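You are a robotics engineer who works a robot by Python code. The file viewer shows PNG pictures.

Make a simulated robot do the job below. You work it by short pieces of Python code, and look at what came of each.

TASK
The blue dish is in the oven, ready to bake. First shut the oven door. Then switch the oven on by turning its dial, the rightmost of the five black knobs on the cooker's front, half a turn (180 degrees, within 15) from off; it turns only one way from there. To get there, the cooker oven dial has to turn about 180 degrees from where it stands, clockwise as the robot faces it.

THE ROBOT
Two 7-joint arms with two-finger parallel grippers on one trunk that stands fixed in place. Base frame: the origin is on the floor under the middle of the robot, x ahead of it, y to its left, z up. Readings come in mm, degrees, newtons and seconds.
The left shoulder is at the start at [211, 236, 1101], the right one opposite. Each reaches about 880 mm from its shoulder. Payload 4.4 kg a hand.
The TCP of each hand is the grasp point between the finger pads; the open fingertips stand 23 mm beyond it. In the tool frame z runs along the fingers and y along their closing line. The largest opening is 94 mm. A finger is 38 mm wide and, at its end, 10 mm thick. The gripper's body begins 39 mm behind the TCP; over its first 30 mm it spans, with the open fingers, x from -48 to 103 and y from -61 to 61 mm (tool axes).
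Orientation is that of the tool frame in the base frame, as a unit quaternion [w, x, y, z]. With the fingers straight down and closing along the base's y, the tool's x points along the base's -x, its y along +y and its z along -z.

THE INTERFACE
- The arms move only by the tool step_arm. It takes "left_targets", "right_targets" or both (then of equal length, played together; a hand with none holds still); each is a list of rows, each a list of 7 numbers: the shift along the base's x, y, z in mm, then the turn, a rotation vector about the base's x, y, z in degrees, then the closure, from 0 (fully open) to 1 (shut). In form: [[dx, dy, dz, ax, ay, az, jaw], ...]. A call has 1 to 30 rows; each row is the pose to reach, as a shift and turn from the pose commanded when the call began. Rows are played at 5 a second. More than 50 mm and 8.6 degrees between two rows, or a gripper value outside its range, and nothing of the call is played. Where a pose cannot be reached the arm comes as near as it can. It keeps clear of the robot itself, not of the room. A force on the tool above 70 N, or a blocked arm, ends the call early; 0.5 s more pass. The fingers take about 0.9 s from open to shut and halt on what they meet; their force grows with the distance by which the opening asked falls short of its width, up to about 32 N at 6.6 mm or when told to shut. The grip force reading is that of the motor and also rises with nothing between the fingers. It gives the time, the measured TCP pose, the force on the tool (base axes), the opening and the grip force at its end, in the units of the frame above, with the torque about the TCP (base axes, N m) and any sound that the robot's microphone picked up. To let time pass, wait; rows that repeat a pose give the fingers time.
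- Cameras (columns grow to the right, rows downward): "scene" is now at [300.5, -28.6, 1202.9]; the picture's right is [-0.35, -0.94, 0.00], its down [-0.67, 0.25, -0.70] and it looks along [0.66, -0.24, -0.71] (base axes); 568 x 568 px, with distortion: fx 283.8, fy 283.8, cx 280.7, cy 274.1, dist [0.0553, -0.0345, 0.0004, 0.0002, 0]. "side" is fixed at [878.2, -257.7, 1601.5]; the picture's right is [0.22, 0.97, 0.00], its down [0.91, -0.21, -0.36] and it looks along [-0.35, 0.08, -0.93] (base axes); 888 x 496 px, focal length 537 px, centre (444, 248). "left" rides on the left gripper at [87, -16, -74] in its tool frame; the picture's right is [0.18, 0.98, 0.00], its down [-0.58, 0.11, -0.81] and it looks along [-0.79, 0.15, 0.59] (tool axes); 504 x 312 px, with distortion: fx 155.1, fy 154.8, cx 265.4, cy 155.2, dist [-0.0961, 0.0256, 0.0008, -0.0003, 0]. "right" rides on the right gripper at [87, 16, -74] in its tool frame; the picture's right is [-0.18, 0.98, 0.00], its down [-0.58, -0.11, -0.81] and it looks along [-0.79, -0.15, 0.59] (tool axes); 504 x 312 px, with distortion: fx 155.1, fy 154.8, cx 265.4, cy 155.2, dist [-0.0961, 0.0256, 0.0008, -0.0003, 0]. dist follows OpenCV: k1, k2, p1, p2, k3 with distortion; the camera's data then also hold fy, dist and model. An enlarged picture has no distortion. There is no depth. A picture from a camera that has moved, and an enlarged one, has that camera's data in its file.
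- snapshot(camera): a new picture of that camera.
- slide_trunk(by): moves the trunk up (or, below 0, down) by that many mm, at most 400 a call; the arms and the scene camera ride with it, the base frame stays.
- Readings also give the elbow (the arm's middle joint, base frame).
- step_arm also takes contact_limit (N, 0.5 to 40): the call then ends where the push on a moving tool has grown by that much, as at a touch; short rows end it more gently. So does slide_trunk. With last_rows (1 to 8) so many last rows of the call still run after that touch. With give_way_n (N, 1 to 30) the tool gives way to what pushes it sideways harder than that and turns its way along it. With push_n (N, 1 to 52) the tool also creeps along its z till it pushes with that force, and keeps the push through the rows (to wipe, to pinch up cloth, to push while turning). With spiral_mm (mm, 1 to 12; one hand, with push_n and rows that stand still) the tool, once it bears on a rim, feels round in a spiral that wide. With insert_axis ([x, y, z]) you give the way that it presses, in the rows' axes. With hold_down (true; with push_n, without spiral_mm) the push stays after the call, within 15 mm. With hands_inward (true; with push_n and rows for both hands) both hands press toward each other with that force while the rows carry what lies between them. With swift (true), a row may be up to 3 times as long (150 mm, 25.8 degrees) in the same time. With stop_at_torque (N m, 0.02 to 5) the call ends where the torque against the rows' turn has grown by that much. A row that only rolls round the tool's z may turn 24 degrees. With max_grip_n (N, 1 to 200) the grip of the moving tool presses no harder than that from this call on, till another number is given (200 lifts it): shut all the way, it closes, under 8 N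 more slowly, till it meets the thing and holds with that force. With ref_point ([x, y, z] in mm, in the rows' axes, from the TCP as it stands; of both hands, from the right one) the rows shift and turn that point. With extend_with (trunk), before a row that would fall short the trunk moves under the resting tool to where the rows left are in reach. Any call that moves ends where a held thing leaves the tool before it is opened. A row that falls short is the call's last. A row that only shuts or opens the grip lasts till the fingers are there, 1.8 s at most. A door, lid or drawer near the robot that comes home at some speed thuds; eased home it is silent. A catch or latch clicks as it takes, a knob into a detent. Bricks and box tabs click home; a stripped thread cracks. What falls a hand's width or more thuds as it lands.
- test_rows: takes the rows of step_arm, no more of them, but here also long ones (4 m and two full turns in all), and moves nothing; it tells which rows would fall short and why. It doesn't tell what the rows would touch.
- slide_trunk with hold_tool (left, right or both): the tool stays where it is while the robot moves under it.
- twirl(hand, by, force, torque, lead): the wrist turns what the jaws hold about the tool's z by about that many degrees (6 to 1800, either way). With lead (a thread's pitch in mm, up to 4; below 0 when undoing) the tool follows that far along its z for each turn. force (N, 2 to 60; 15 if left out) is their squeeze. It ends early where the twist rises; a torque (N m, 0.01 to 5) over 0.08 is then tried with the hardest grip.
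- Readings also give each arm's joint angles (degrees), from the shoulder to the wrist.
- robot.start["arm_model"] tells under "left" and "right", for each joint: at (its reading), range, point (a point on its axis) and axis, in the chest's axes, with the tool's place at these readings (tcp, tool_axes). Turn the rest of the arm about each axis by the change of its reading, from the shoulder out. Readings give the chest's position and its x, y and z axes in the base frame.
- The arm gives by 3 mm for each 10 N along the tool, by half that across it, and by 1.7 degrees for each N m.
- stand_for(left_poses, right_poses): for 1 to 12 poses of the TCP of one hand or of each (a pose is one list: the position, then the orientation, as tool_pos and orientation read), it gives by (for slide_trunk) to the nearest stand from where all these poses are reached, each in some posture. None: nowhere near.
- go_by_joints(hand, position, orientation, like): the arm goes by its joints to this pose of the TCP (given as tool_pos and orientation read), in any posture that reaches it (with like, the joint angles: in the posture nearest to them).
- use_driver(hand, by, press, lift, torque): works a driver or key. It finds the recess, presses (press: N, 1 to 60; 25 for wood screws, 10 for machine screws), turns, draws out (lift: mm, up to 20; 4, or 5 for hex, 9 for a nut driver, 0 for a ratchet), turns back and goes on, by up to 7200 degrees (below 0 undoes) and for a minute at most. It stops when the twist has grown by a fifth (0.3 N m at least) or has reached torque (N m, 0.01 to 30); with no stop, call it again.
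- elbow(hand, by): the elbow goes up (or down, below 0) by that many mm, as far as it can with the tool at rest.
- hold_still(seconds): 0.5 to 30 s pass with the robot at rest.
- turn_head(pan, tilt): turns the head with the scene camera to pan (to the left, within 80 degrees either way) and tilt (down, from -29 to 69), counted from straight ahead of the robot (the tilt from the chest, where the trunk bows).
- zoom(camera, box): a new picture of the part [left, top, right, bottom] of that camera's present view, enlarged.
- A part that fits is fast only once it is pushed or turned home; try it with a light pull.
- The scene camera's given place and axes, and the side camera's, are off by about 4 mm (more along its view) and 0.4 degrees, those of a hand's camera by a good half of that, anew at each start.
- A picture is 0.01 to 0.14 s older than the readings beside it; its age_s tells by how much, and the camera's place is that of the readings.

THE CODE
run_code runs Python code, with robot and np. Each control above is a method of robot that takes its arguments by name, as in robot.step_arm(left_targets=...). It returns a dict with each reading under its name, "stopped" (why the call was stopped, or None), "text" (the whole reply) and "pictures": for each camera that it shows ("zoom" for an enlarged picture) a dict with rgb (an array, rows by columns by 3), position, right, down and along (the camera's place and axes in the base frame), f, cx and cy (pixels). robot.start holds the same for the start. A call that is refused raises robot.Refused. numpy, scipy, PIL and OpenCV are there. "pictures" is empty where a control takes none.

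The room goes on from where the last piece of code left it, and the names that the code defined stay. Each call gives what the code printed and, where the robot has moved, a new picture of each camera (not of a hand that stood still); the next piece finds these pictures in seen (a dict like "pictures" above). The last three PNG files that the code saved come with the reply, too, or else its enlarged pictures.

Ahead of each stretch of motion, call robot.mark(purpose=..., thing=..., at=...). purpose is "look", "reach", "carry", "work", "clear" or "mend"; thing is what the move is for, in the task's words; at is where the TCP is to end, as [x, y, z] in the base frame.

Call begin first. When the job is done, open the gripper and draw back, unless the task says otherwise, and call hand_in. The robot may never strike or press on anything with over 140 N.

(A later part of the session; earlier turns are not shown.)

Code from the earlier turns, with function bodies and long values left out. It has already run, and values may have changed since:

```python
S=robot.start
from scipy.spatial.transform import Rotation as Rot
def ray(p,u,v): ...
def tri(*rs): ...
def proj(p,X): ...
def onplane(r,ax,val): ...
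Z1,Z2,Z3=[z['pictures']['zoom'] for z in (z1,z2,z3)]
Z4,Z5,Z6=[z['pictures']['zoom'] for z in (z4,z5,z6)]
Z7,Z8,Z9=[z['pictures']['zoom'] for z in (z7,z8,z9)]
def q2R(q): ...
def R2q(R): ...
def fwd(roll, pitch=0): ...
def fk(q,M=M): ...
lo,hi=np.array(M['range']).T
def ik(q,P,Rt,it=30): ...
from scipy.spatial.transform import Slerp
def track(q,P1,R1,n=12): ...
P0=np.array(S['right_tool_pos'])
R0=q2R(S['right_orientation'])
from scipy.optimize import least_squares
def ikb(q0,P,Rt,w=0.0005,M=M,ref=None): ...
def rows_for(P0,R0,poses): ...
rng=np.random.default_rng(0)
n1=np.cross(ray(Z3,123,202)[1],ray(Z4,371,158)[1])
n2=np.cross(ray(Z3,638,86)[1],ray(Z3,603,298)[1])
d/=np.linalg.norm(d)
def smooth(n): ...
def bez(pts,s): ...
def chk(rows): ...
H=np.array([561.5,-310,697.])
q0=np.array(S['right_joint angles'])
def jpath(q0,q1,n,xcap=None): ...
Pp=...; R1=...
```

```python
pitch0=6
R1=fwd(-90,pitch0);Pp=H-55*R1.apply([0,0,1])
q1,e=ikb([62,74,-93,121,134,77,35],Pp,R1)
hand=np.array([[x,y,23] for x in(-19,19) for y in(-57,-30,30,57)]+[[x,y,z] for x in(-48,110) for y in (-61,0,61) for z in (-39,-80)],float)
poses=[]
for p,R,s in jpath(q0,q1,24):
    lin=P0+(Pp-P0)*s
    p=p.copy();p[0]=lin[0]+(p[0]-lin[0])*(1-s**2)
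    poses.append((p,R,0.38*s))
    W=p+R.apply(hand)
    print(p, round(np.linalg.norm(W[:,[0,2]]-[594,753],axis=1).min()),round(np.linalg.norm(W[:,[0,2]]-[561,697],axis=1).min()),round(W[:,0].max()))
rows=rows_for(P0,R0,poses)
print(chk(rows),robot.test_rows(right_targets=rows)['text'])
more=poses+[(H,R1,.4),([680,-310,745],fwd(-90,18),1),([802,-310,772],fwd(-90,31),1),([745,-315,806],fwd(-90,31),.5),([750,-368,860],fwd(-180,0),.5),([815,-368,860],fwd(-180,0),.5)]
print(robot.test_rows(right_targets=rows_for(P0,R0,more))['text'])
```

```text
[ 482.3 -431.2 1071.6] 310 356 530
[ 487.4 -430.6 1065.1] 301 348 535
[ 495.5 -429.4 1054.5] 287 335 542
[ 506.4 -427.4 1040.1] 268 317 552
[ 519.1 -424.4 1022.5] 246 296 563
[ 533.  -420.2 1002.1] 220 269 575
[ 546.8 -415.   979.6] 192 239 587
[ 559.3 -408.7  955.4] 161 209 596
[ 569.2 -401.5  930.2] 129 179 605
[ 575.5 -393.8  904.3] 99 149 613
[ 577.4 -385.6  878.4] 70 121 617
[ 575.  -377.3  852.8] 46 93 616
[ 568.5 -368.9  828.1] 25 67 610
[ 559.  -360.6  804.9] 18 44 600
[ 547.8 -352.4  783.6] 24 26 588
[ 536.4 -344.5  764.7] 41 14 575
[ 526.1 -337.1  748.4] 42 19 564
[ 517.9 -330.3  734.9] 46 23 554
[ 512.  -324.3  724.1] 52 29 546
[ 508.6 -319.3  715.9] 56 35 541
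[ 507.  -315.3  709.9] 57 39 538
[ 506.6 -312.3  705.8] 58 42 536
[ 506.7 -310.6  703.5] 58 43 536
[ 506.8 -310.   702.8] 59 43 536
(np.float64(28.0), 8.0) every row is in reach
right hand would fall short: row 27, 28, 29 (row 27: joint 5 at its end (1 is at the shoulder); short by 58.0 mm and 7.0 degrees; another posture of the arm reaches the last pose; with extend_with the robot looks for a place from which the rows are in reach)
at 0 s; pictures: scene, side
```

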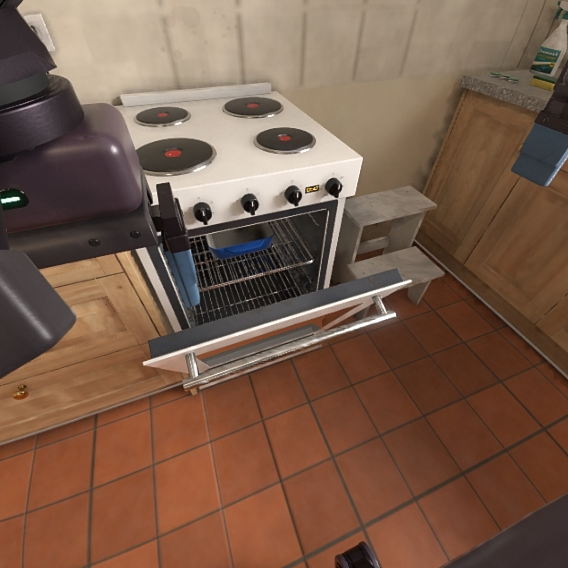

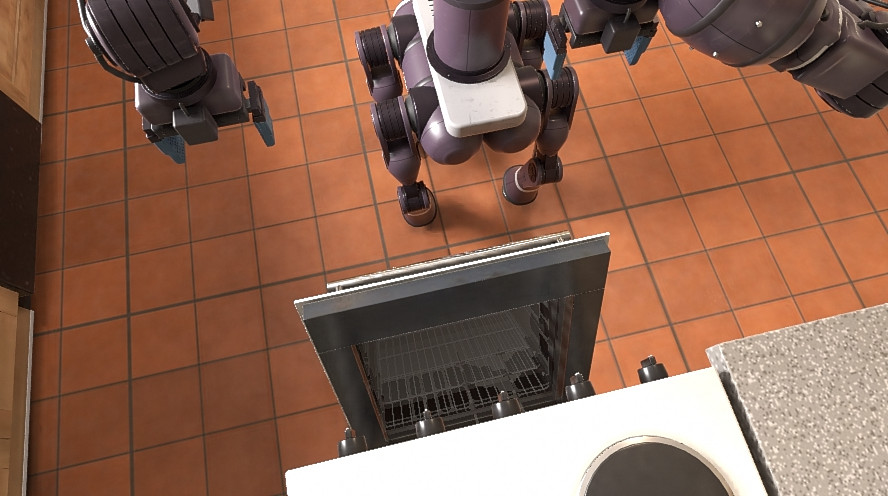

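```python
hand=np.array([[x,y,z] for x in(-19,19) for y in(-50,-30,30,50) for z in (23,0,-20)]+[[x,y,z] for x in(-48,0,50,110) for y in (-61,-30,0,30,61) for z in (-39,-80)],float)
def mk(pitch0,like,k,back=55):
    R1=fwd(-90,pitch0);Pp=H-back*R1.apply([0,0,1])
    q1,e=ikb(like,Pp,R1);poses=[];c=[]
    for p,R,s in jpath(q0,q1,25):
        lin=P0+(Pp-P0)*s
        p=p.copy();p[0]=lin[0]+(p[0]-lin[0])*k*(0.72-s)
        poses.append((p,R,0.38*s))
        W=p+R.apply(hand)
        c.append([np.linalg.norm(W[:,[0,2]]-[594,753],axis=1).min(),np.linalg.norm(W[:,[0,2]]-[561,697],axis=1).min()])
    return poses,np.min(c,axis=0)
for pitch0 in (-4,0,6):
  for like in ([62,74,-93,121,134,77,35],[6.6,40,-15,128,140,35,-20]):
    for k in (1.2,):
        poses,c=mk(pitch0,like,k)
        more=poses+[(H,fwd(-90,pitch0),.4),([680,-310,745],fwd(-90,pitch0+12),1),([802,-310,772],fwd(-90,pitch0+24),1),([745,-315,800],fwd(-90,pitch0+20),.5),([770,-368,860],fwd(-180,0),.5)]
        print(pitch0,like[0],k,c,chk(rows_for(P0,R0,poses)),robot.test_rows(right_targets=rows_for(P0,R0,more))['text'][:200])
```

```text
-4 62 1.2 [57.9 41.8] (np.float64(27.7), 7.8) every row is in reach
-4 6.6 1.2 [46.3 34.2] (np.float64(34.0), 9.3) every row is in reach
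0 62 1.2 [60.8 43.4] (np.float64(27.1), 7.8) right hand would fall short: row 28 (row 28: joint 5 at its end (1 is at the shoulder); short by 14.0 mm and 1.0 degrees; another posture of the arm reaches the last pose; with extend_with the robot l
0 6.6 1.2 [51. 36.] (np.float64(32.8), 9.0) right hand would fall short: row 28 (row 28: joint 5 at its end (1 is at the shoulder); short by 17.0 mm and 2.0 degrees; another posture of the arm reaches the last pose; with extend_with the robot l
6 62 1.2 [59.2 43.5] (np.float64(26.4), 7.7) right hand would fall short: row 28, 29, 30 (row 28: joint 5 at its end (1 is at the shoulder); short by 51.0 mm and 6.0 degrees; another posture of the arm reaches the last pose; with extend_with the
6 6.6 1.2 [55.1 38.5] (np.float64(33.2), 9.1) right hand would fall short: row 28, 29, 30 (row 28: joint 5 at its end (1 is at the shoulder); short by 56.0 mm and 7.0 degrees; another posture of the arm reaches the last pose; with extend_with the
at 0 s; pictures: scene, side
```

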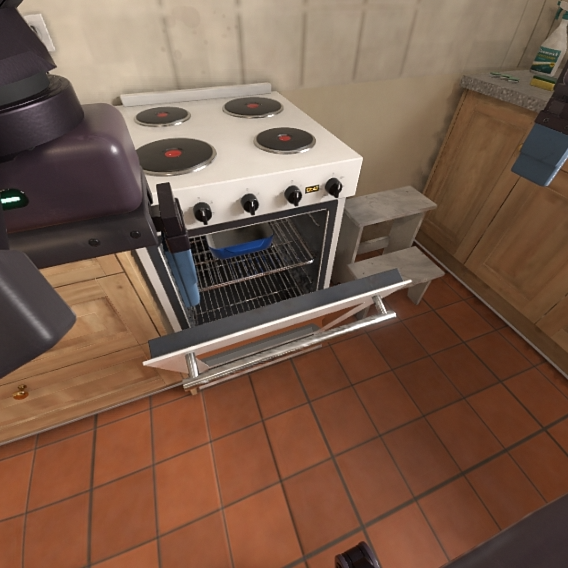

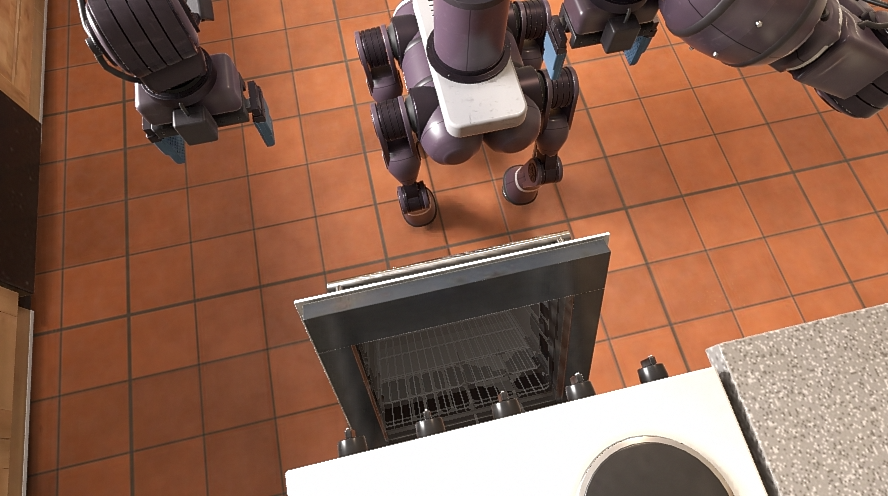

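```python
pitch0=-6
poses,c=mk(pitch0,[62,74,-93,121,134,77,35],1.2,back=52)
more=poses+[(H,fwd(-90,pitch0),.4),([680,-310,745],fwd(-90,pitch0+12),1),([806,-310,772],fwd(-90,pitch0+25),1),([745,-315,800],fwd(-90,pitch0+20),.5),([770,-368,860],fwd(-180,0),.5)]
t=robot.test_rows(right_targets=rows_for(P0,R0,more))['text'];print(c,t)
CP,CR=P0.copy(),R0
def go(poses,**kw):
    global CP,CR,last
    rows=rows_for(CP,CR,poses)
    last=robot.step_arm(right_targets=rows,**kw)
    if last['stopped'] or 'give_way_n' in kw:
        CP,CR=np.array(last['right_tool_pos']),q2R(last['right_orientation'])
    else: CP,CR=np.array(poses[-1][0],float),poses[-1][1]
    print('\n'.join(l for l in last['text'].split('\n') if not l.startswith('left')))
    return last
if t.startswith('every'):
    robot.mark(purpose='reach',thing='oven door handle',at=[float(v) for v in H])
    go(poses)
    print(CP,R2q(CR))
```

```text
[55.5 39. ] every row is in reach
t: 6.2
right_tool_pos: [510.1, -309.9, 691.6]
right_orientation: [0.526, 0.474, 0.475, 0.522]
right_ft_force: [0.4, -0.6, 0.5]
right_ft_torque: [-0.02, -0.02, -0.01]
right_gripper_width: 59.0
right_gripper_force: 0.1
right_joint angles: [61.0, 68.3, -104.3, 114.8, 112.1, 99.9, 42.6]
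right_elbow: [372.0, -538.2, 932.5]
right joints allow a turn about the tool's z of: [130.0, -220.0]
trunk travel left (down, up): [-105.0, 283.0]
chest position: [162.3, 0.2, 1096.1]
chest axes: [[0.8613, 0.0, -0.5082], [0.0, 1.0, 0.0], [0.5082, 0.0, 0.8613]]
head pan, tilt: [-20.5, 45.6]
[ 509.8 -310.   691.6] [0.5254829560489719, 0.4731466236454059, 0.4731469101582479, 0.5254825752036785]
at 6 s; pictures: scene, right, side
```

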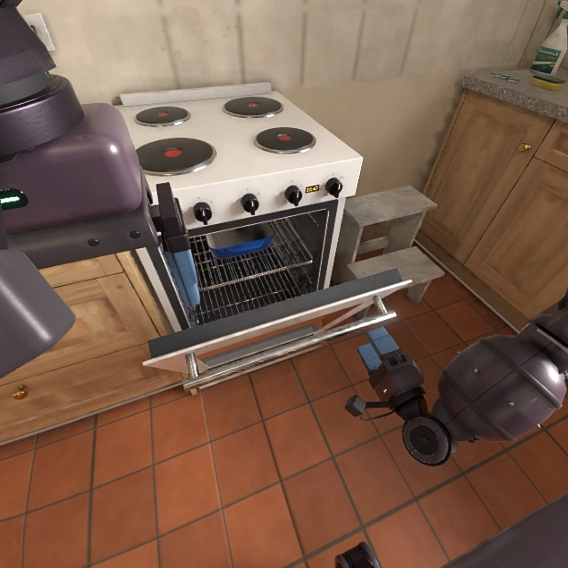

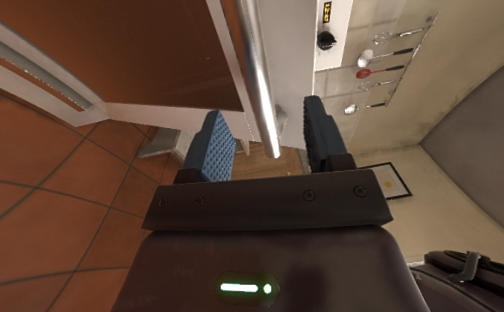

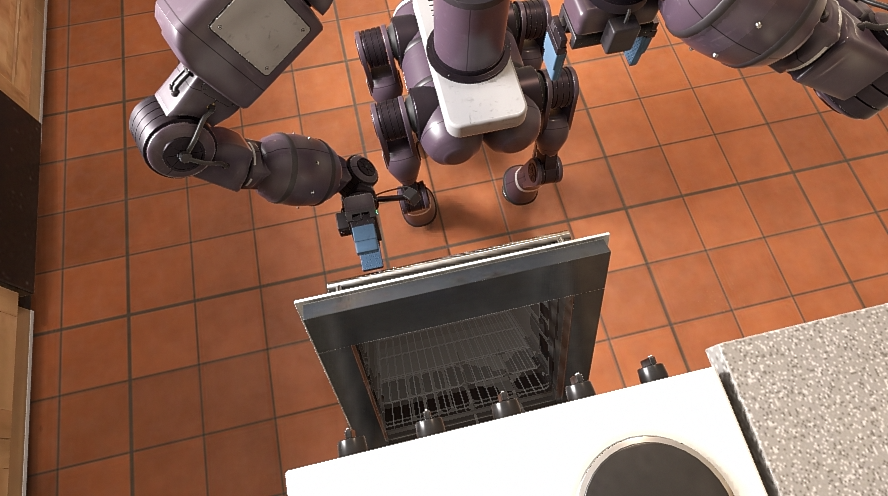

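```python
def zm(cam,box):
    z=robot.zoom(camera=cam,box=box);p=z['pictures']['zoom'];print(z['text'],{a:b for a,b in p.items() if a in('position','f','cx','cy')});return p
A1=zm('right',[180,10,380,170])
A2=zm('right',[296,20,360,60])
A3=zm('scene',[335,290,425,380])
```

```text
1.78 times; it has an f, cx and cy of its own {'position': array([ 435.3, -222. ,  698.7]), 'f': 275.7, 'cx': 222.6, 'cy': 284.9}
6.38 times; it has an f, cx and cy of its own {'position': array([ 435.3, -222. ,  698.7]), 'f': 989.7, 'cx': -179.8, 'cy': 946.2}
6.37 times; it has an f, cx and cy of its own {'position': array([ 301.3,  -28.6, 1202.2]), 'f': 1806.9, 'cx': -341.1, 'cy': -100.0}
at 6 s; pictures: 049_zoom.png, 050_zoom.png, 051_zoom.png
```

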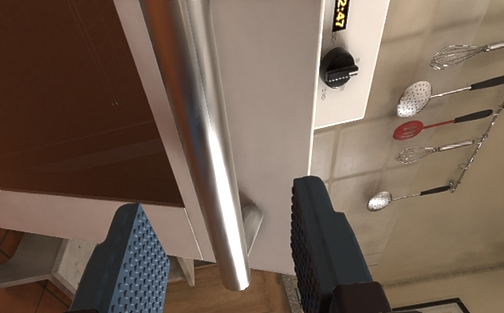

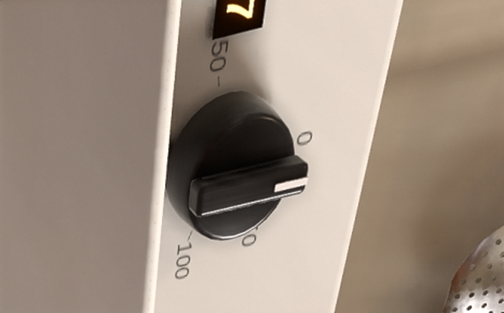

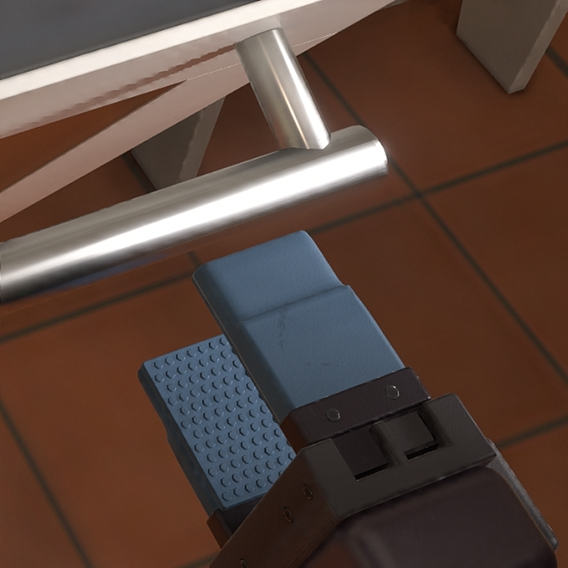

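```python
for uv in [(141,0),(210,0),(182,150),(231,150),(222,282),(250,280)]: print(uv,onplane(ray(A1,*uv),0,561))
print('handle end',*tri(ray(A1,236,284),ray(A3,374,147),ray(Z3,163,146)))
for uv in [(150,191),(165,243)]:print(onplane(ray(A3,*uv),2,699))
print('door edge',onplane(ray(A2,168,150),0,597),onplane(ray(A2,160,150),0,594))
print('mark top',*tri(ray(Z2,394,254),ray(Z4,343,155),ray(Z8,239.5,175),ray(A2,306,181.5)))
print('mark bottom',*tri(ray(Z2,391,279),ray(Z8,237,153),ray(A2,274,187.5)))
print('mark top hand only',*tri(ray(Z8,239.5,175),ray(A2,306,181.5)))
Pn=np.array(last['right_tool_pos']);Rn=q2R(last['right_orientation'])
for t in [(19,39.5,23),(-19,39.5,23),(19,-29.5,23)]:print(t,proj(A3,Pn+Rn.apply(t)))
for t in [(19,29.5,23),(19,-29.5,23),(-19,29.5,23),(-19,-29.5,23)]:print(t,proj(A1,Pn+Rn.apply(t)))
```

```text
(141, 0) [ 561.  -234.4  683. ]
(210, 0) [ 561.  -238.5  704.3]
(182, 150) [ 561.  -282.7  681.5]
(231, 150) [ 561.  -287.9  703.4]
(222, 282) [ 561.  -384.6  681.4]
(250, 280) [ 561.  -388.7  702.2]
handle end [ 564.7 -394.5  693.2] [2.3, 3.9, 3.6]
[ 576.8 -308.   699. ]
[ 557.1 -301.7  699. ]
door edge [ 597.  -274.5  753.8] [ 594.  -273.3  751.7]
mark top [ 819.7 -367.8  877.1] [1.6, 2.7, 1.7, 2.3]
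mark bottom [ 819.8 -366.6  866.1] [0.9, 2.2, 1.8]
mark top hand only [ 819.5 -367.   876.4] [1.8, 1.8]
(19, 39.5, 23) [205.2 263.3]
(-19, 39.5, 23) [311.8 226.5]
(19, -29.5, 23) [150.4 361.2]
(19, 29.5, 23) [289.9 184.7]
(19, -29.5, 23) [149.8 207.1]
(-19, 29.5, 23) [289.2 249.9]
(-19, -29.5, 23) [177.6 264. ]
at 6 s; pictures: none, as the robot has not moved
```

```python
H=np.array([563,-310,693.3]);R1=fwd(-90,pitch0)
robot.mark(purpose='reach',thing='oven door handle',at=[float(v) for v in H])
Ps=CP.copy()
poses=[(Ps+(H-Ps)*s,R1,0.38+0.17*s) for s in smooth(6)]+[(H,R1,1.0)]
go(poses)
```

```text
t: 8.7
right_tool_pos: [563.5, -310.1, 692.6]
right_orientation: [0.527, 0.474, 0.473, 0.524]
right_ft_force: [1.9, -0.7, 0.1]
right_ft_torque: [0.03, 0.02, 0.03]
right_gripper_width: 22.0
right_gripper_force: 31.9
right_joint angles: [64.6, 67.9, -101.7, 110.6, 116.5, 94.5, 45.2]
right_elbow: [385.9, -535.8, 942.2]
right joints allow a turn about the tool's z of: [130.0, -230.0]
trunk travel left (down, up): [-105.0, 283.0]
chest position: [161.6, -0.1, 1097.2]
chest axes: [[0.8624, 0.0, -0.5063], [0.0, 1.0, 0.0001], [0.5063, -0.0001, 0.8624]]
head pan, tilt: [-20.5, 45.6]
at 9 s; pictures: scene, right, side
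```

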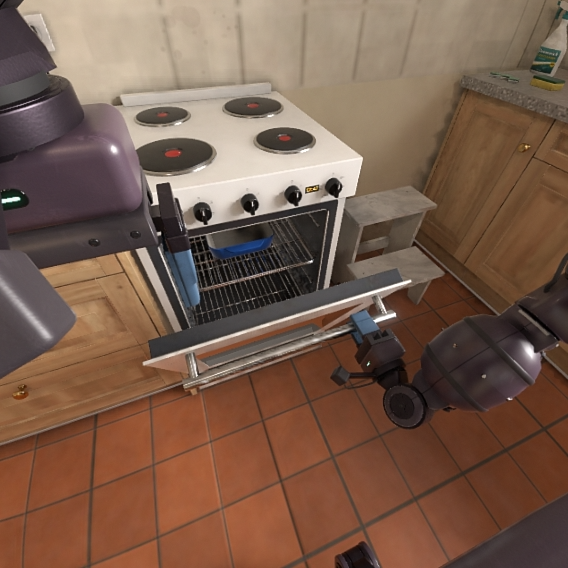

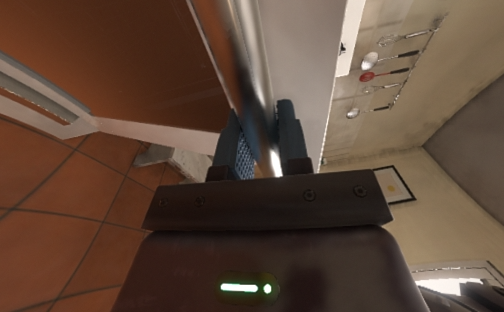

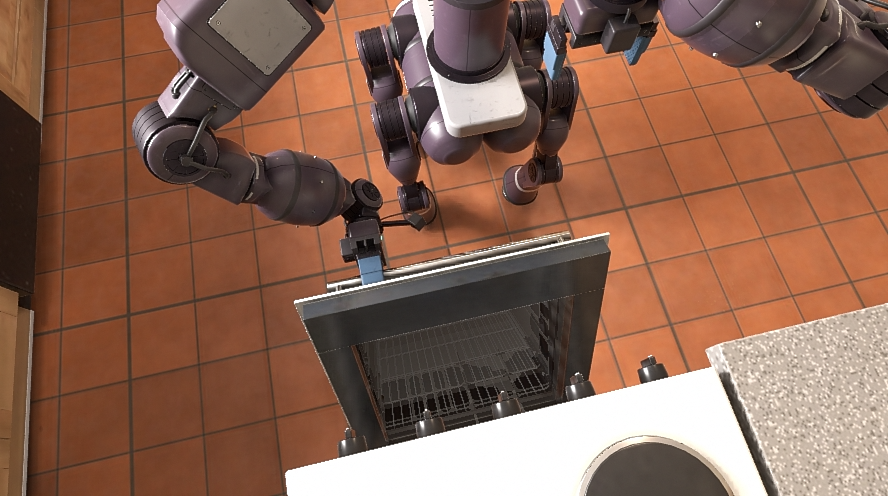

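```python
HG=np.array([857,-310,198.])
def arc(P,R,a):
    Q=Rot.from_euler('y',a,degrees=True);return HG+Q.apply(P-HG),Q*R
poses=[(*arc(CP,CR,22*s),1.0) for s in smooth(20)]
t=robot.test_rows(right_targets=rows_for(CP,CR,poses+[(*arc(CP,CR,26.5),1.0)]))['text'];print(t,poses[-1][0],R2q(poses[-1][1]))
if t.startswith('every'):
    robot.mark(purpose='work',thing='oven door',at=[float(v) for v in arc(CP,CR,25.3)[0]])
    go(poses,give_way_n=10)
```

```text
every row is in reach [ 770.  -310.   767.4] [0.42554748389075236, 0.5647205848508179, 0.5647205848508178, 0.4255474838907525]
t: 13.0
right_tool_pos: [775.0, -310.9, 766.2]
right_orientation: [0.427, 0.566, 0.564, 0.424]
right_ft_force: [10.6, 0.1, -1.1]
right_ft_torque: [-0.11, 0.29, -0.25]
right_gripper_width: 21.6
right_gripper_force: 31.9
right_joint angles: [84.0, 72.3, -90.0, 102.0, 155.6, 54.2, 33.2]
right_elbow: [442.7, -524.0, 1024.4]
right joints allow a turn about the tool's z of: [190.0, -240.0]
trunk travel left (down, up): [-105.0, 283.0]
chest position: [162.0, 0.0, 1097.2]
chest axes: [[0.8623, 0.0, -0.5065], [0.0, 1.0, -0.0001], [0.5065, 0.0, 0.8623]]
head pan, tilt: [-20.5, 45.6]
at 13 s; pictures: scene, right, side
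```

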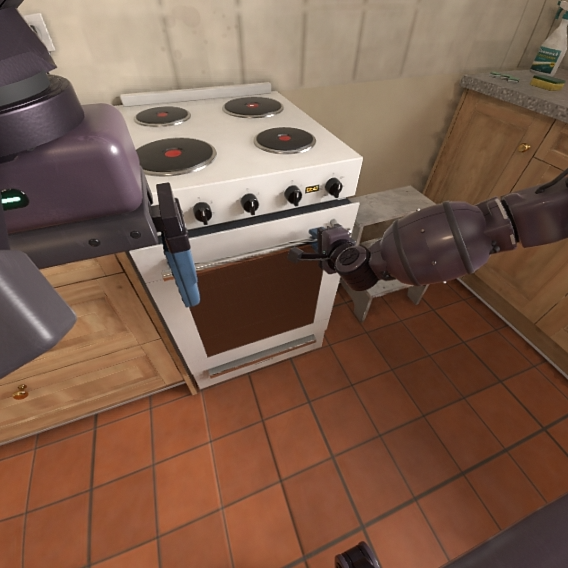

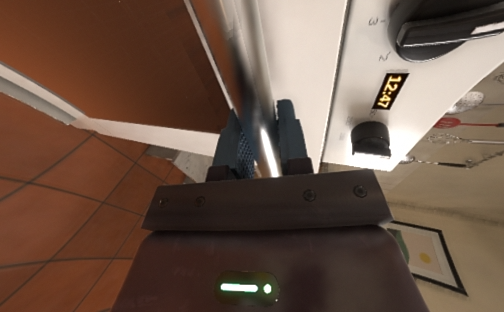

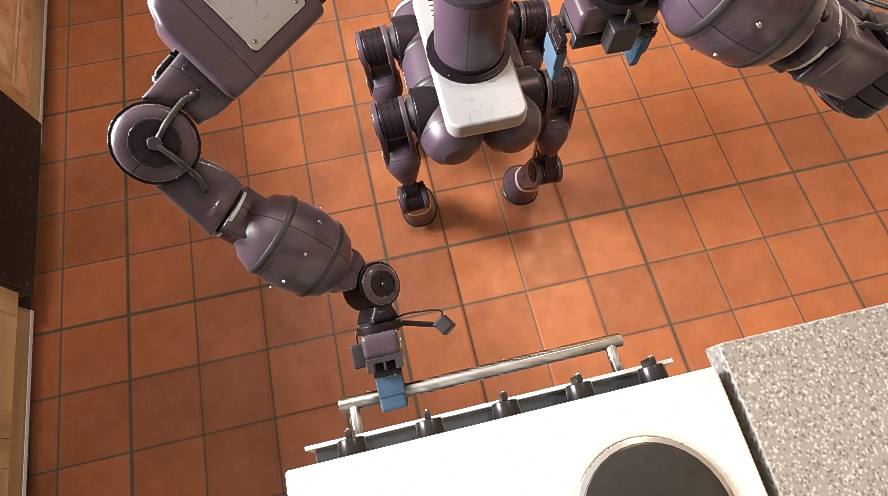

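```python
print(onplane(ray(seen['side'],305,447),2,810),onplane(ray(seen['side'],672,360),2,810),onplane(ray(seen['side'],287,472),2,913))
Pc,Rc=np.array(poses[-1][0])+[1.5,0,0],poses[-1][1]
CP,CR=Pc,Rc
angs=[0.3,0.75,1.2,1.65,2.05,2.4,2.7,2.95,3.15,3.35,3.55,3.75,3.95,4.15]
poses=[(arc(CP,CR,a)[0]-[0,0,0.2*a],arc(CP,CR,a)[1],1.0) for a in angs]
robot.mark(purpose='work',thing='oven door',at=[803,-310,770])
go(poses,contact_limit=14)
```

```text
[ 823.5 -442.3  810. ] [825.4  96.6 810. ] [ 853.5 -442.7  913. ]
t: 15.6
right_tool_pos: [796.1, -311.6, 769.6]
right_orientation: [0.412, 0.576, 0.575, 0.41]
right_ft_force: [-2.8, -4.3, 0.8]
right_ft_torque: [0.08, -0.07, 0.12]
right_gripper_width: 21.6
right_gripper_force: 32.3
right_joint angles: [85.9, 71.2, -89.5, 98.6, 160.6, 49.8, 30.3]
right_elbow: [454.1, -515.8, 1029.5]
right joints allow a turn about the tool's z of: [160.0, -240.0]
trunk travel left (down, up): [-106.0, 283.0]
chest position: [161.2, -0.2, 1097.3]
chest axes: [[0.8626, 0.0001, -0.5058], [0.0, 1.0, 0.0002], [0.5058, -0.0002, 0.8626]]
head pan, tilt: [-20.5, 45.6]
heard: click
stopped in row 11 (right hand): the force on the tool changed by as much as was asked; the commanded pose now lies on the row's line, as far along as the tool got
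at 16 s; pictures: scene, right, side
```

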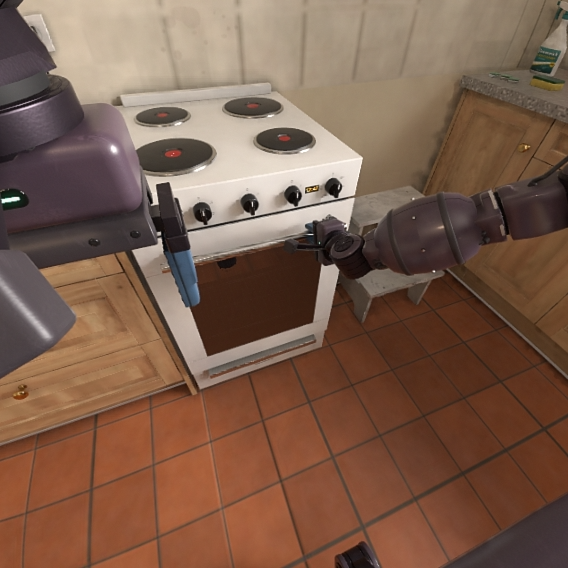

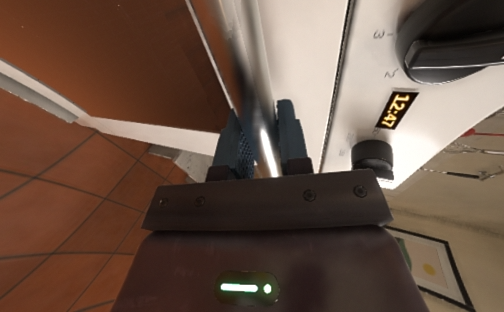

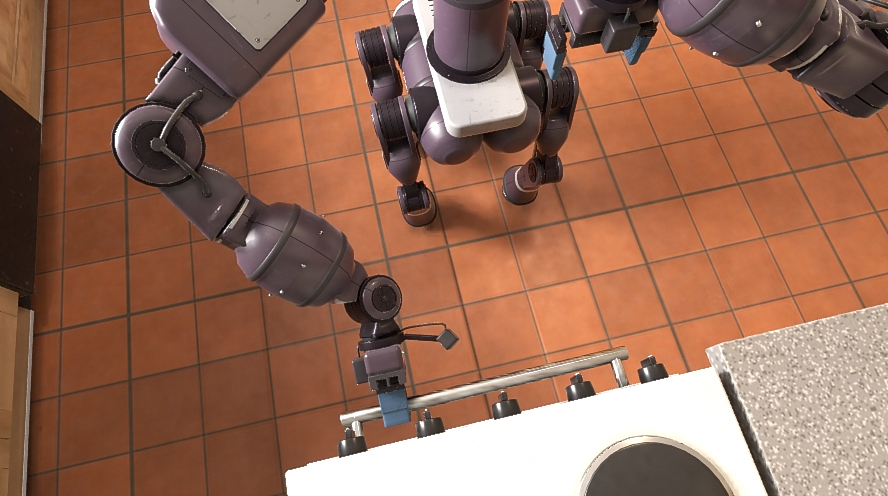

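```python
B1=zm('scene',[290,150,390,250])
B2=zm('side',[275,400,425,490])
B3=zm('right',[290,100,430,200])
```

```text
5.72 times; it has an f, cx and cy of its own {'position': array([ 300.1,  -28.9, 1203.1]), 'f': 1623.6, 'cx': -52.6, 'cy': 704.0}
5.51 times; it has an f, cx and cy of its own {'position': array([ 878.2, -257.7, 1601.5]), 'f': 2960.1, 'cx': 962.0, 'cy': -837.7}
2.85 times; it has an f, cx and cy of its own {'position': array([ 731. , -222.6,  808.2]), 'f': 441.8, 'cx': -40.4, 'cy': 173.3}
at 16 s; pictures: 059_zoom.png, 060_zoom.png, 061_zoom.png
```

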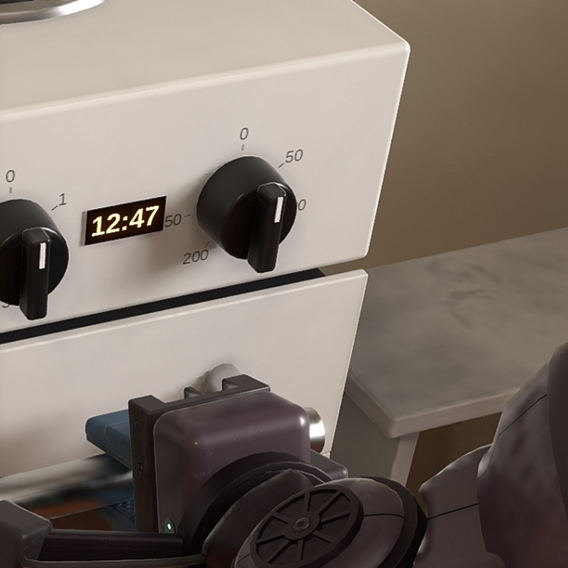

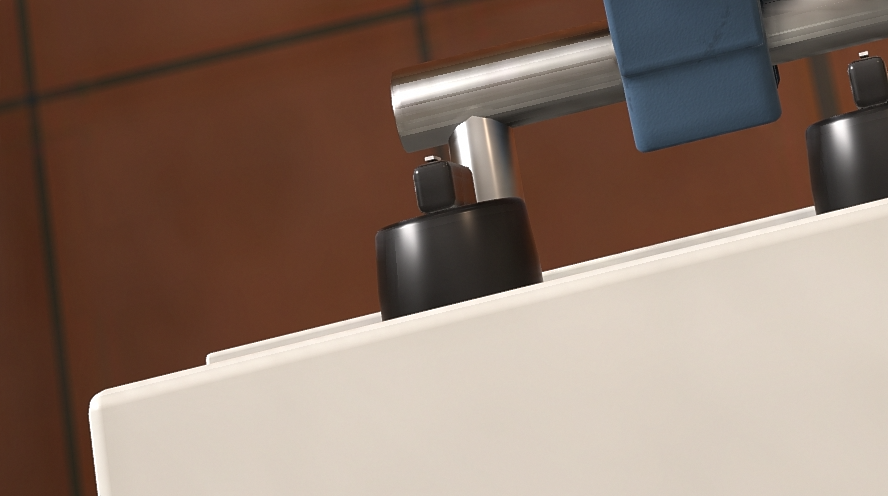

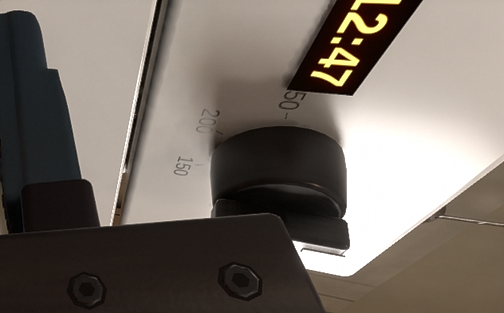

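```python
print('door corner',*tri(ray(B1,367,271),ray(B2,207,355)),'top',*tri(ray(B1,409,45),ray(B2,90,396)))
print('mark top',*tri(ray(B3,345,255),ray(B2,432,158),ray(Z2,394,254)))
robot.mark(purpose='work',thing='oven door',at=[798,-311,770])
Ps,Rs=CP.copy(),CR
go([(Ps+[d,0,0],Rs,1.0) for d in (1.5,3,4.5)])
```

```text
door corner [ 847.8 -439.3  814.5] [2.5, 2.5] top [ 854.2 -441.4  915.3] [2.3, 2.3]
mark top [ 819.3 -368.4  878.3] [0.4, 1.8, 2.2]
t: 16.5
right_tool_pos: [796.1, -311.6, 769.6]
right_orientation: [0.411, 0.577, 0.575, 0.409]
right_ft_force: [-12.5, -1.8, -0.3]
right_ft_torque: [-0.03, -0.34, -0.11]
right_gripper_width: 21.9
right_gripper_force: 32.2
right_joint angles: [85.9, 71.2, -89.5, 98.4, 161.0, 49.5, 30.1]
right_elbow: [451.5, -513.9, 1025.5]
right joints allow a turn about the tool's z of: [160.0, -240.0]
trunk travel left (down, up): [-106.0, 283.0]
chest position: [161.1, -0.4, 1096.6]
chest axes: [[0.863, 0.0, -0.5052], [0.0001, 1.0, 0.0001], [0.5052, -0.0002, 0.863]]
head pan, tilt: [-20.5, 45.6]
at 17 s; pictures: scene, side
```

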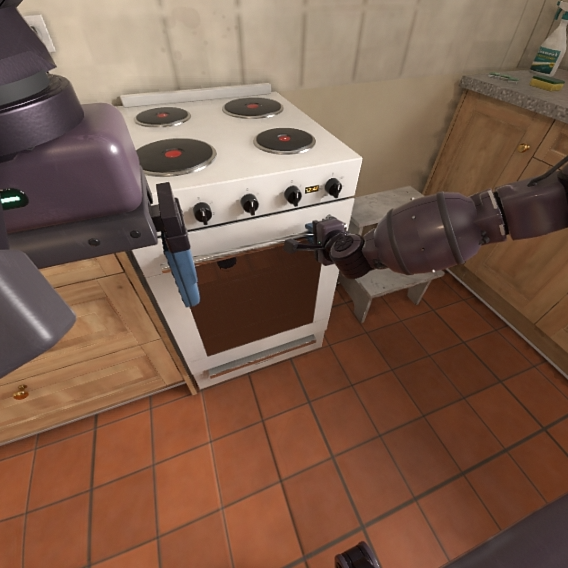

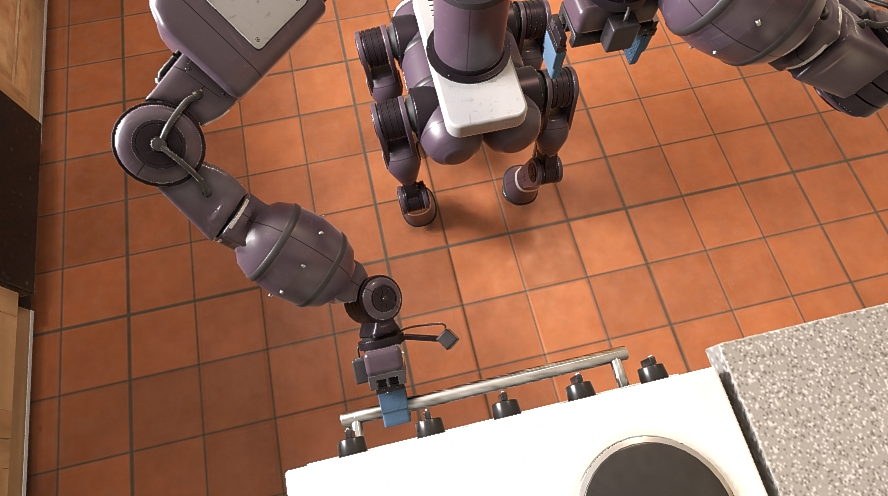

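```python
D=np.array([821,-368,861.])
Ps=np.array([795.5,-311.6,769.6]);Rs=CR;a=Rs.apply([0,0,1])
Pp=np.array([778,-368,861.]);Rd=fwd(-180,0)
def fingers(w):
    pts=[[x,sg*(w/2+t),z] for x in np.linspace(-19,19,5) for sg in(-1,1) for z in np.linspace(-39,23,14) for t in (0,10 if z>0 else 16)]
    pts+=[[x,y,-39] for x in np.linspace(-48,48,7) for y in np.linspace(-61,61,9)]+[[x,y,-52] for x in(70,87,103) for y in (-5,16,37)]
    return np.array(pts)
j=0.40;w=94*(1-j)
poses=[(Ps,Rs,0.75),(Ps,Rs,j)]
n=20
def ss(x): x=np.clip(x,0,1);return x*x*(3-2*x)
for i in range(1,n+1):
    u=i/n;s=0.5*u+0.5*ss(u)
    p=bez([Ps,Ps-75*a,[715,-368,861],Pp],s)
    v=np.clip((u-0.17)/0.83,0,1);r=0.4*v+0.6*ss(v)
    R=fwd(-90-90*r,19*(1-r))
    poses.append((p,R,j))
    W=p+R.apply(fingers(w))
    print(p,round(90*r),round(np.linalg.norm(W[:,[0,2]]-[797,769.6],axis=1).min()-11,1),round(W[:,0].max()))
rows=rows_for(CP,CR,poses);print(chk(rows))
more=poses+[(D,Rd,j),(D,fwd(-120),1),(D,fwd(-60),1),(D,fwd(3),1),(D-[90,0,0],fwd(3),0)]
print(robot.test_rows(right_targets=rows_for(CP,CR,more))['text'])
```

```text
[ 789.6 -311.7  771.8] 0 16.9 824
[ 782.6 -312.2  774.8] 0 17.0 817
[ 775.1 -313.3  778.6] 0 15.8 809
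[ 767.4 -315.   783.3] 2 15.0 802
[ 760.  -317.5  788.8] 5 15.8 794
[ 753.  -320.8  795.1] 9 18.7 787
[ 747.  -324.8  802. ] 14 23.4 781
[ 742.1 -329.4  809.3] 20 29.2 775
[ 738.6 -334.5  816.9] 26 33.8 771
[ 736.5 -339.7  824.4] 33 36.6 768
[ 736.  -345.   831.7] 40 38.0 766
[ 737.1 -350.   838.4] 47 39.5 766
[ 739.7 -354.6  844.4] 54 41.3 767
[ 743.5 -358.6  849.5] 61 43.6 770
[ 748.5 -361.9  853.6] 67 46.4 774
[ 754.3 -364.5  856.7] 73 49.6 779
[ 760.5 -366.2  858.9] 79 53.0 785
[ 766.8 -367.3  860.2] 83 56.3 790
[ 772.8 -367.9  860.8] 87 59.2 796
[ 778. -368.  861.] 90 60.1 801
(np.float64(10.0), 7.2)
every row is in reach
at 17 s; pictures: scene, side
```

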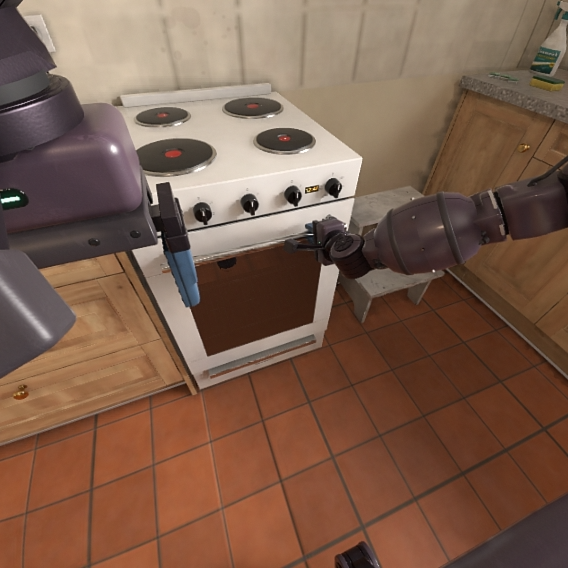

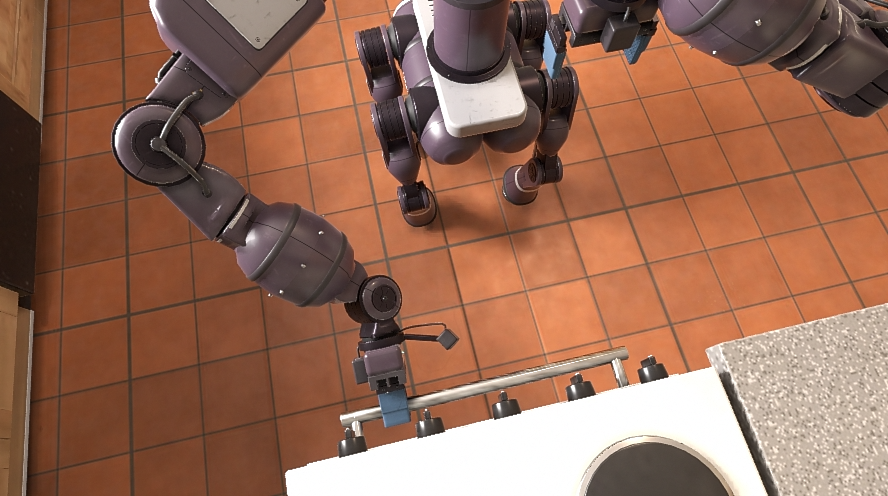

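```python
robot.mark(purpose='clear',thing='oven door handle',at=[float(v) for v in Ps])
go(poses[:2])
robot.mark(purpose='reach',thing='oven dial',at=[float(v) for v in D])
go(poses[2:])
print(CP,R2q(CR))
C1=zm('right',[190,50,320,150])
C2=zm('scene',[290,150,390,250])
C3=zm('side',[275,380,425,470])
```

```text
t: 17.6
right_tool_pos: [795.8, -310.2, 771.1]
right_orientation: [0.411, 0.577, 0.575, 0.409]
right_ft_force: [1.4, 0.3, 0.2]
right_ft_torque: [-0.02, 0.03, -0.04]
right_gripper_width: 56.8
right_gripper_force: 0.1
right_joint angles: [86.0, 71.4, -89.4, 98.9, 161.1, 49.7, 29.9]
right_elbow: [453.4, -516.9, 1025.0]
right joints allow a turn about the tool's z of: [160.0, -240.0]
trunk travel left (down, up): [-106.0, 283.0]
chest position: [161.6, 0.4, 1097.3]
chest axes: [[0.8626, 0.0, -0.5059], [0.0, 1.0, 0.0], [0.5059, 0.0, 0.8626]]
head pan, tilt: [-20.5, 45.6]
t: 22.1
right_tool_pos: [777.3, -368.1, 861.4]
right_orientation: [0.707, 0.001, 0.707, -0.002]
right_ft_force: [1.1, -0.5, 0.4]
right_ft_torque: [0.01, 0.04, -0.02]
right_gripper_width: 56.8
right_gripper_force: 0.1
right_joint angles: [98.5, 81.2, -106.5, 105.4, 141.5, 62.2, -40.1]
right_elbow: [430.1, -539.2, 1101.8]
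right joints allow a turn about the tool's z of: [290.0, -150.0]
trunk travel left (down, up): [-106.0, 283.0]
chest position: [161.3, 0.3, 1097.7]
chest axes: [[0.8633, 0.0001, -0.5047], [0.0, 1.0, 0.0001], [0.5047, -0.0001, 0.8633]]
head pan, tilt: [-20.5, 45.6]
[ 778. -368.  861.] [0.7071067811865476, 4.3297802811774664e-17, 0.7071067811865476, 4.3297802811774664e-17]
2.92 times; it has an f, cx and cy of its own {'position': array([ 701.6, -349.7,  773.9]), 'f': 452.2, 'cx': 284.8, 'cy': 327.6}
5.72 times; it has an f, cx and cy of its own {'position': array([ 299.9,  -28.7, 1203.6]), 'f': 1623.6, 'cx': -52.6, 'cy': 704.0}
5.51 times; it has an f, cx and cy of its own {'position': array([ 878.2, -257.7, 1601.5]), 'f': 2960.1, 'cx': 962.0, 'cy': -727.5}
at 22 s; pictures: scene, right, side, 068_zoom.png, 069_zoom.png, 070_zoom.png
```

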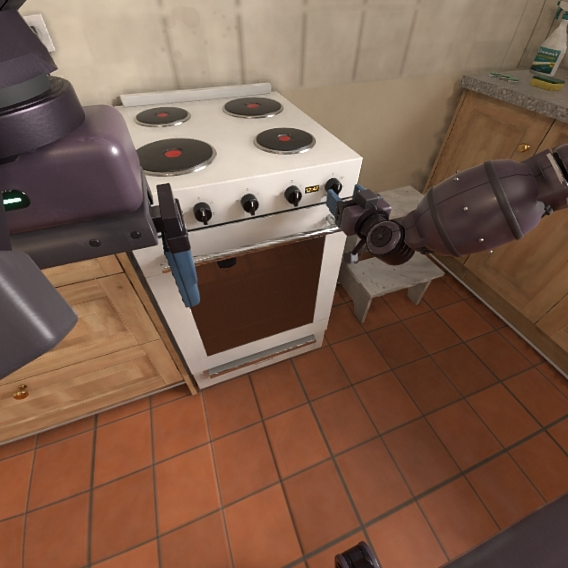

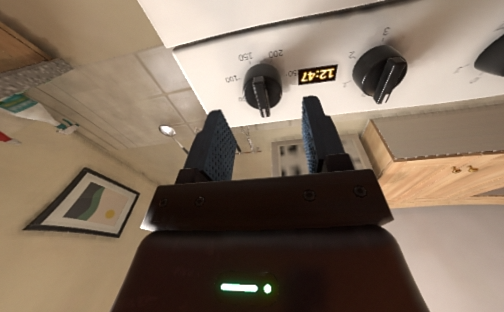

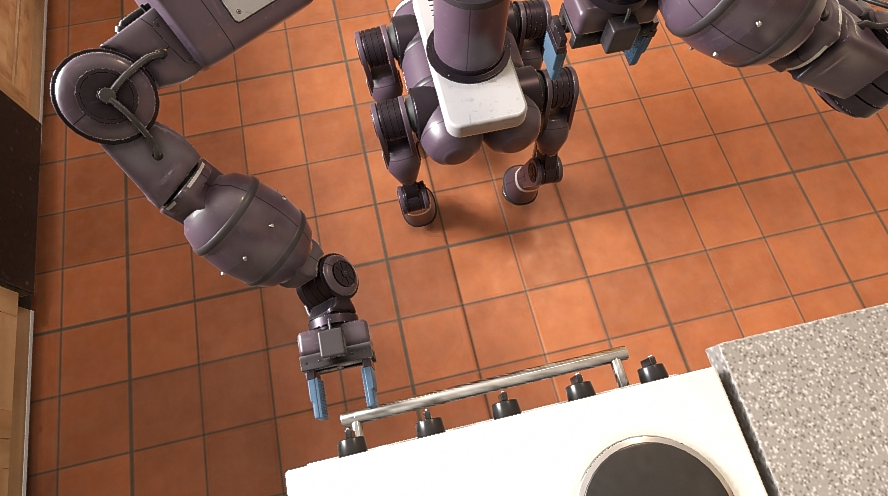

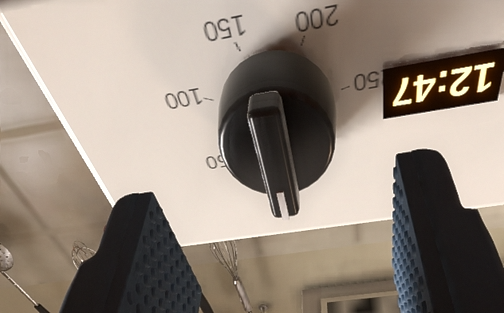

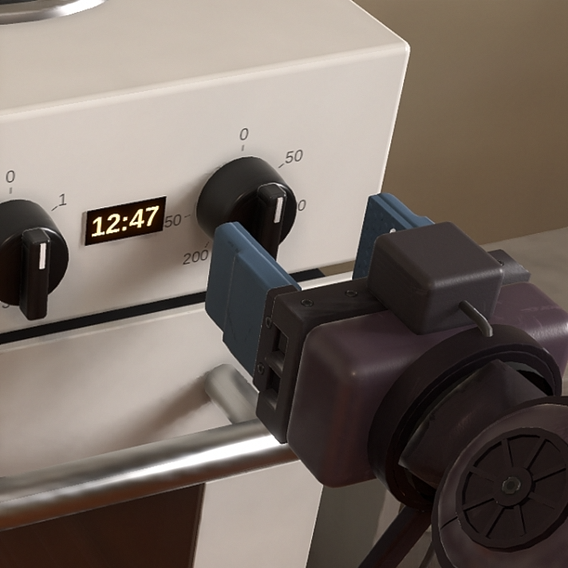

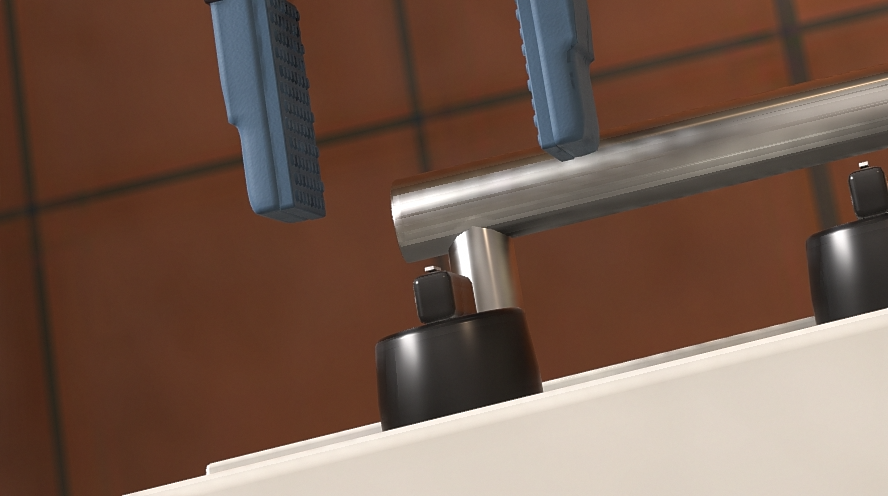

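```python
Pn=np.array(last['right_tool_pos']);Rn=q2R(last['right_orientation'])
def corr(p,obs):
    e=[]
    for t,uv in obs:
        X=Pn+Rn.apply(t);o,d=ray(p,*uv);e.append(X-(o+d*((X-o)@d)))
    print(e);q=dict(p);q['position']=p['position']+np.mean(e,axis=0);return q
c1=corr(C1,[((18.3,-33.4,22.3),(136,194)),((18.3,33.4,22.3),(418,151))])
c2=corr(C2,[((-18.3,33.4,22.3),(228,223)),((-18.3,-33.4,22.3),(379,194))])
c3=corr(C3,[((-17,33.4,23),(564,144)),((-17,-33.4,23),(269,211))])
print('mark top',*tri(ray(c1,285,215),ray(c2,280,197),ray(c3,432,268)),*tri(ray(C1,285,215),ray(C2,280,197),ray(C3,432,268)))
print('mark bot',*tri(ray(c1,280,193),ray(c2,277,222)),*tri(ray(C1,280,193),ray(C2,277,222)))
print('ridge ends',onplane(ray(c1,266,109),0,820.5),onplane(ray(c1,286,218),0,820.5),onplane(ray(c2,278,191),0,820.5),onplane(ray(c2,266,272),0,820.5))
print('tick200',*tri(ray(c1,303,40),ray(c2,207,245)),'tick250',*tri(ray(c1,345,88),ray(c2,187,216)))
for cam in (c1,C1):
    T=np.array([onplane(ray(cam,*uv),0,855.5) for uv in [(209,99),(237,46),(303,40),(345,88)]])[:,1:]
    s=np.linalg.lstsq(np.c_[2*T,np.ones(4)],(T**2).sum(1),rcond=None)[0];print(T,s[:2],np.sqrt(s[2]+s[:2]@s[:2]))
for cam in (c2,C2):
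    T=np.array([onplane(ray(cam,*uv),0,855.5) for uv in [(243,147),(281,165),(207,245),(187,216)]])[:,1:]
    s=np.linalg.lstsq(np.c_[2*T,np.ones(4)],(T**2).sum(1),rcond=None)[0];print(T,s[:2],np.sqrt(s[2]+s[:2]@s[:2]))
```

```text
[array([-1. ,  1. ,  2.2]), array([-0.4, -4.7,  1.9])]
[array([-2.9, -1.6, -2.9]), array([-2.6, -1.1, -2.8])]
[array([ 2.1,  0.5, -0.3]), array([ 2.4,  3.3, -0.9])]
mark top [ 820.5 -369.5  873.7] [0.7, 0.1, 0.8] [ 821.5 -369.1  875.3] [2.5, 2.3, 3.4]
mark bot [ 819.  -369.6  863.5] [0.4, 0.4] [ 823.9 -369.   865. ] [0.2, 0.2]
ridge ends [ 820.5 -368.7  837.4] [ 820.5 -370.1  875.2] [ 820.5 -368.3  876.6] [ 820.5 -368.6  839.7]
tick200 [ 854.4 -358.1  836. ] [0.4, 0.4] tick250 [ 853.8 -346.4  852.5] [0.3, 0.3]
[[-392.2  848.5]
 [-378.3  834.2]
 [-357.8  836.2]
 [-346.1  853.2]] [-369.8  856.7] 23.88987931672165
[[-390.2  846.2]
 [-376.4  831.9]
 [-355.9  833.9]
 [-344.3  850.8]] [-367.9  854.3] 23.788244587884023
[[-370.5  878.7]
 [-390.4  867.1]
 [-359.2  835.4]
 [-347.6  851.5]] [-370.3  855.6] 23.048455473960505
[[-367.5  883.1]
 [-387.2  871.5]
 [-356.2  840.1]
 [-344.7  856.1]] [-367.3  860.2] 22.935773085743957
at 22 s; pictures: none, as the robot has not moved
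```

```python
cams={'Z2':(Z2,0),'C2':(C2,0),'C3':(C3,1),'Z8':(Z8,2),'A2':(A2,2),'B3':(B3,2),'C1':(C1,2)}
F={'ctr':dict(Z2=(280,251),Z8=(315,190),A2=(262,29),B3=(352,97),C1=(384,118),C2=(166,195)),
'cbr':dict(Z2=(276,287),Z8=(310,160),A2=(212,39),B3=(288,90),C1=(384,69),C2=(164,231)),
't250':dict(Z2=(301,272),Z8=(285,170),A2=(218,81),B3=(287,117),C1=(345,88),C2=(187,216)),
't200':dict(Z2=(321,301),C1=(303,40),C2=(207,245)),
't150':dict(B3=(200,164),C1=(237,46)),
't100':dict(C1=(209,99),Z8=(183,174)),
't0':dict(Z2=(357,204),C2=(243,147),Z8=(241,228)),
'mt':dict(Z2=(394,254),Z8=(239.5,175),A2=(306,181.5),B3=(345,255),C1=(285,215),C2=(280,197),C3=(432,268)),
'mb':dict(Z2=(391,279),Z8=(237,153),A2=(274,187.5),B3=(303,249),C1=(280,193),C2=(277,222))}
K=[('C1',(18.3,-33.4,22.3),(136,194)),('C1',(18.3,33.4,22.3),(418,151)),('C2',(-18.3,33.4,22.3),(228,223)),('C2',(-18.3,-33.4,22.3),(379,194)),('C3',(-17,33.4,23),(564,144)),('C3',(-17,-33.4,23),(269,211))]
def adj(p,x):
    A=np.array([p['right'],p['down'],p['along']]).T;B=A@Rot.from_rotvec(x[3:],degrees=True).as_matrix()
    q=dict(p);q['position']=p['position']+A@x[:3];q['right'],q['down'],q['along']=B.T;return q
def res(x):
    cc={k:adj(p,x[6*i:6*i+6]) for k,(p,i) in cams.items()};r=[]
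    for n,(k,ob) in enumerate(F.items()):
        X=x[18+3*n:21+3*n]
        for c,uv in ob.items():
            o,d=ray(cc[c],*uv);r+=list(np.cross(X-o,d)/(0.9 if c in('Z8','A2','Z2') else 0.5))
    for c,t,uv in K:
        o,d=ray(cc[c],*uv);r+=list(np.cross(Pn+Rn.apply(t)-o,d)/1.0)
    r+=list(x[:18]/np.array([3,3,5,.3,.3,.3]*2+[2,2,3,.2,.2,.2]))
    return np.array(r)
sol=least_squares(res,np.r_[np.zeros(18),np.tile([850,-360,860],len(F))]);XC=sol.x
print(sol.cost,XC[:18].reshape(3,6))
Pts=dict(zip(F,XC[18:].reshape(-1,3)));print(Pts)
T=np.array([Pts[k][1:] for k in ('t250','t200','t150','t100','t0')])
s=np.linalg.lstsq(np.c_[2*T,np.ones(5)],(T**2).sum(1),rcond=None)[0];print(s[:2],np.sqrt(s[2]+s[:2]@s[:2]))
c1=adj(C1,XC[12:18]);c2=adj(C2,XC[:6]);xr=Pts['mt'][0]+.5
print(onplane(ray(c1,266,109),0,xr),onplane(ray(c1,286,218),0,xr),onplane(ray(c2,278,191),0,xr),onplane(ray(c2,266,272),0,xr))
```

```text
15.785172764333652 [[ 1.   1.2  1.1 -0.2  0.1 -0. ]
 [ 0.5  1.2  2.1 -0.1  0.1 -0.1]
 [-0.8 -1.   7.2 -0.1  0.2 -0.3]]
{'ctr': array([ 852.7, -334.7,  864.4]), 'cbr': array([ 852.2, -334.5,  848.4]), 't250': array([ 853.3, -346.1,  852.4]), 't200': array([ 853.4, -357.5,  836.5]), 't150': array([ 853.9, -377.1,  834.7]), 't100': array([ 854.2, -390.3,  848.8]), 't0': array([ 853.8, -368.9,  879.3]), 'mt': array([ 820.8, -369.1,  873.4]), 'mb': array([ 819.7, -368.8,  863. ])}
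[-368.8  856.3] 22.932825928422414
[ 821.3 -367.9  838.3] [ 821.3 -369.1  874.6] [ 821.3 -368.2  876. ] [ 821.3 -368.6  839. ]
at 22 s; pictures: none, as the robot has not moved
```

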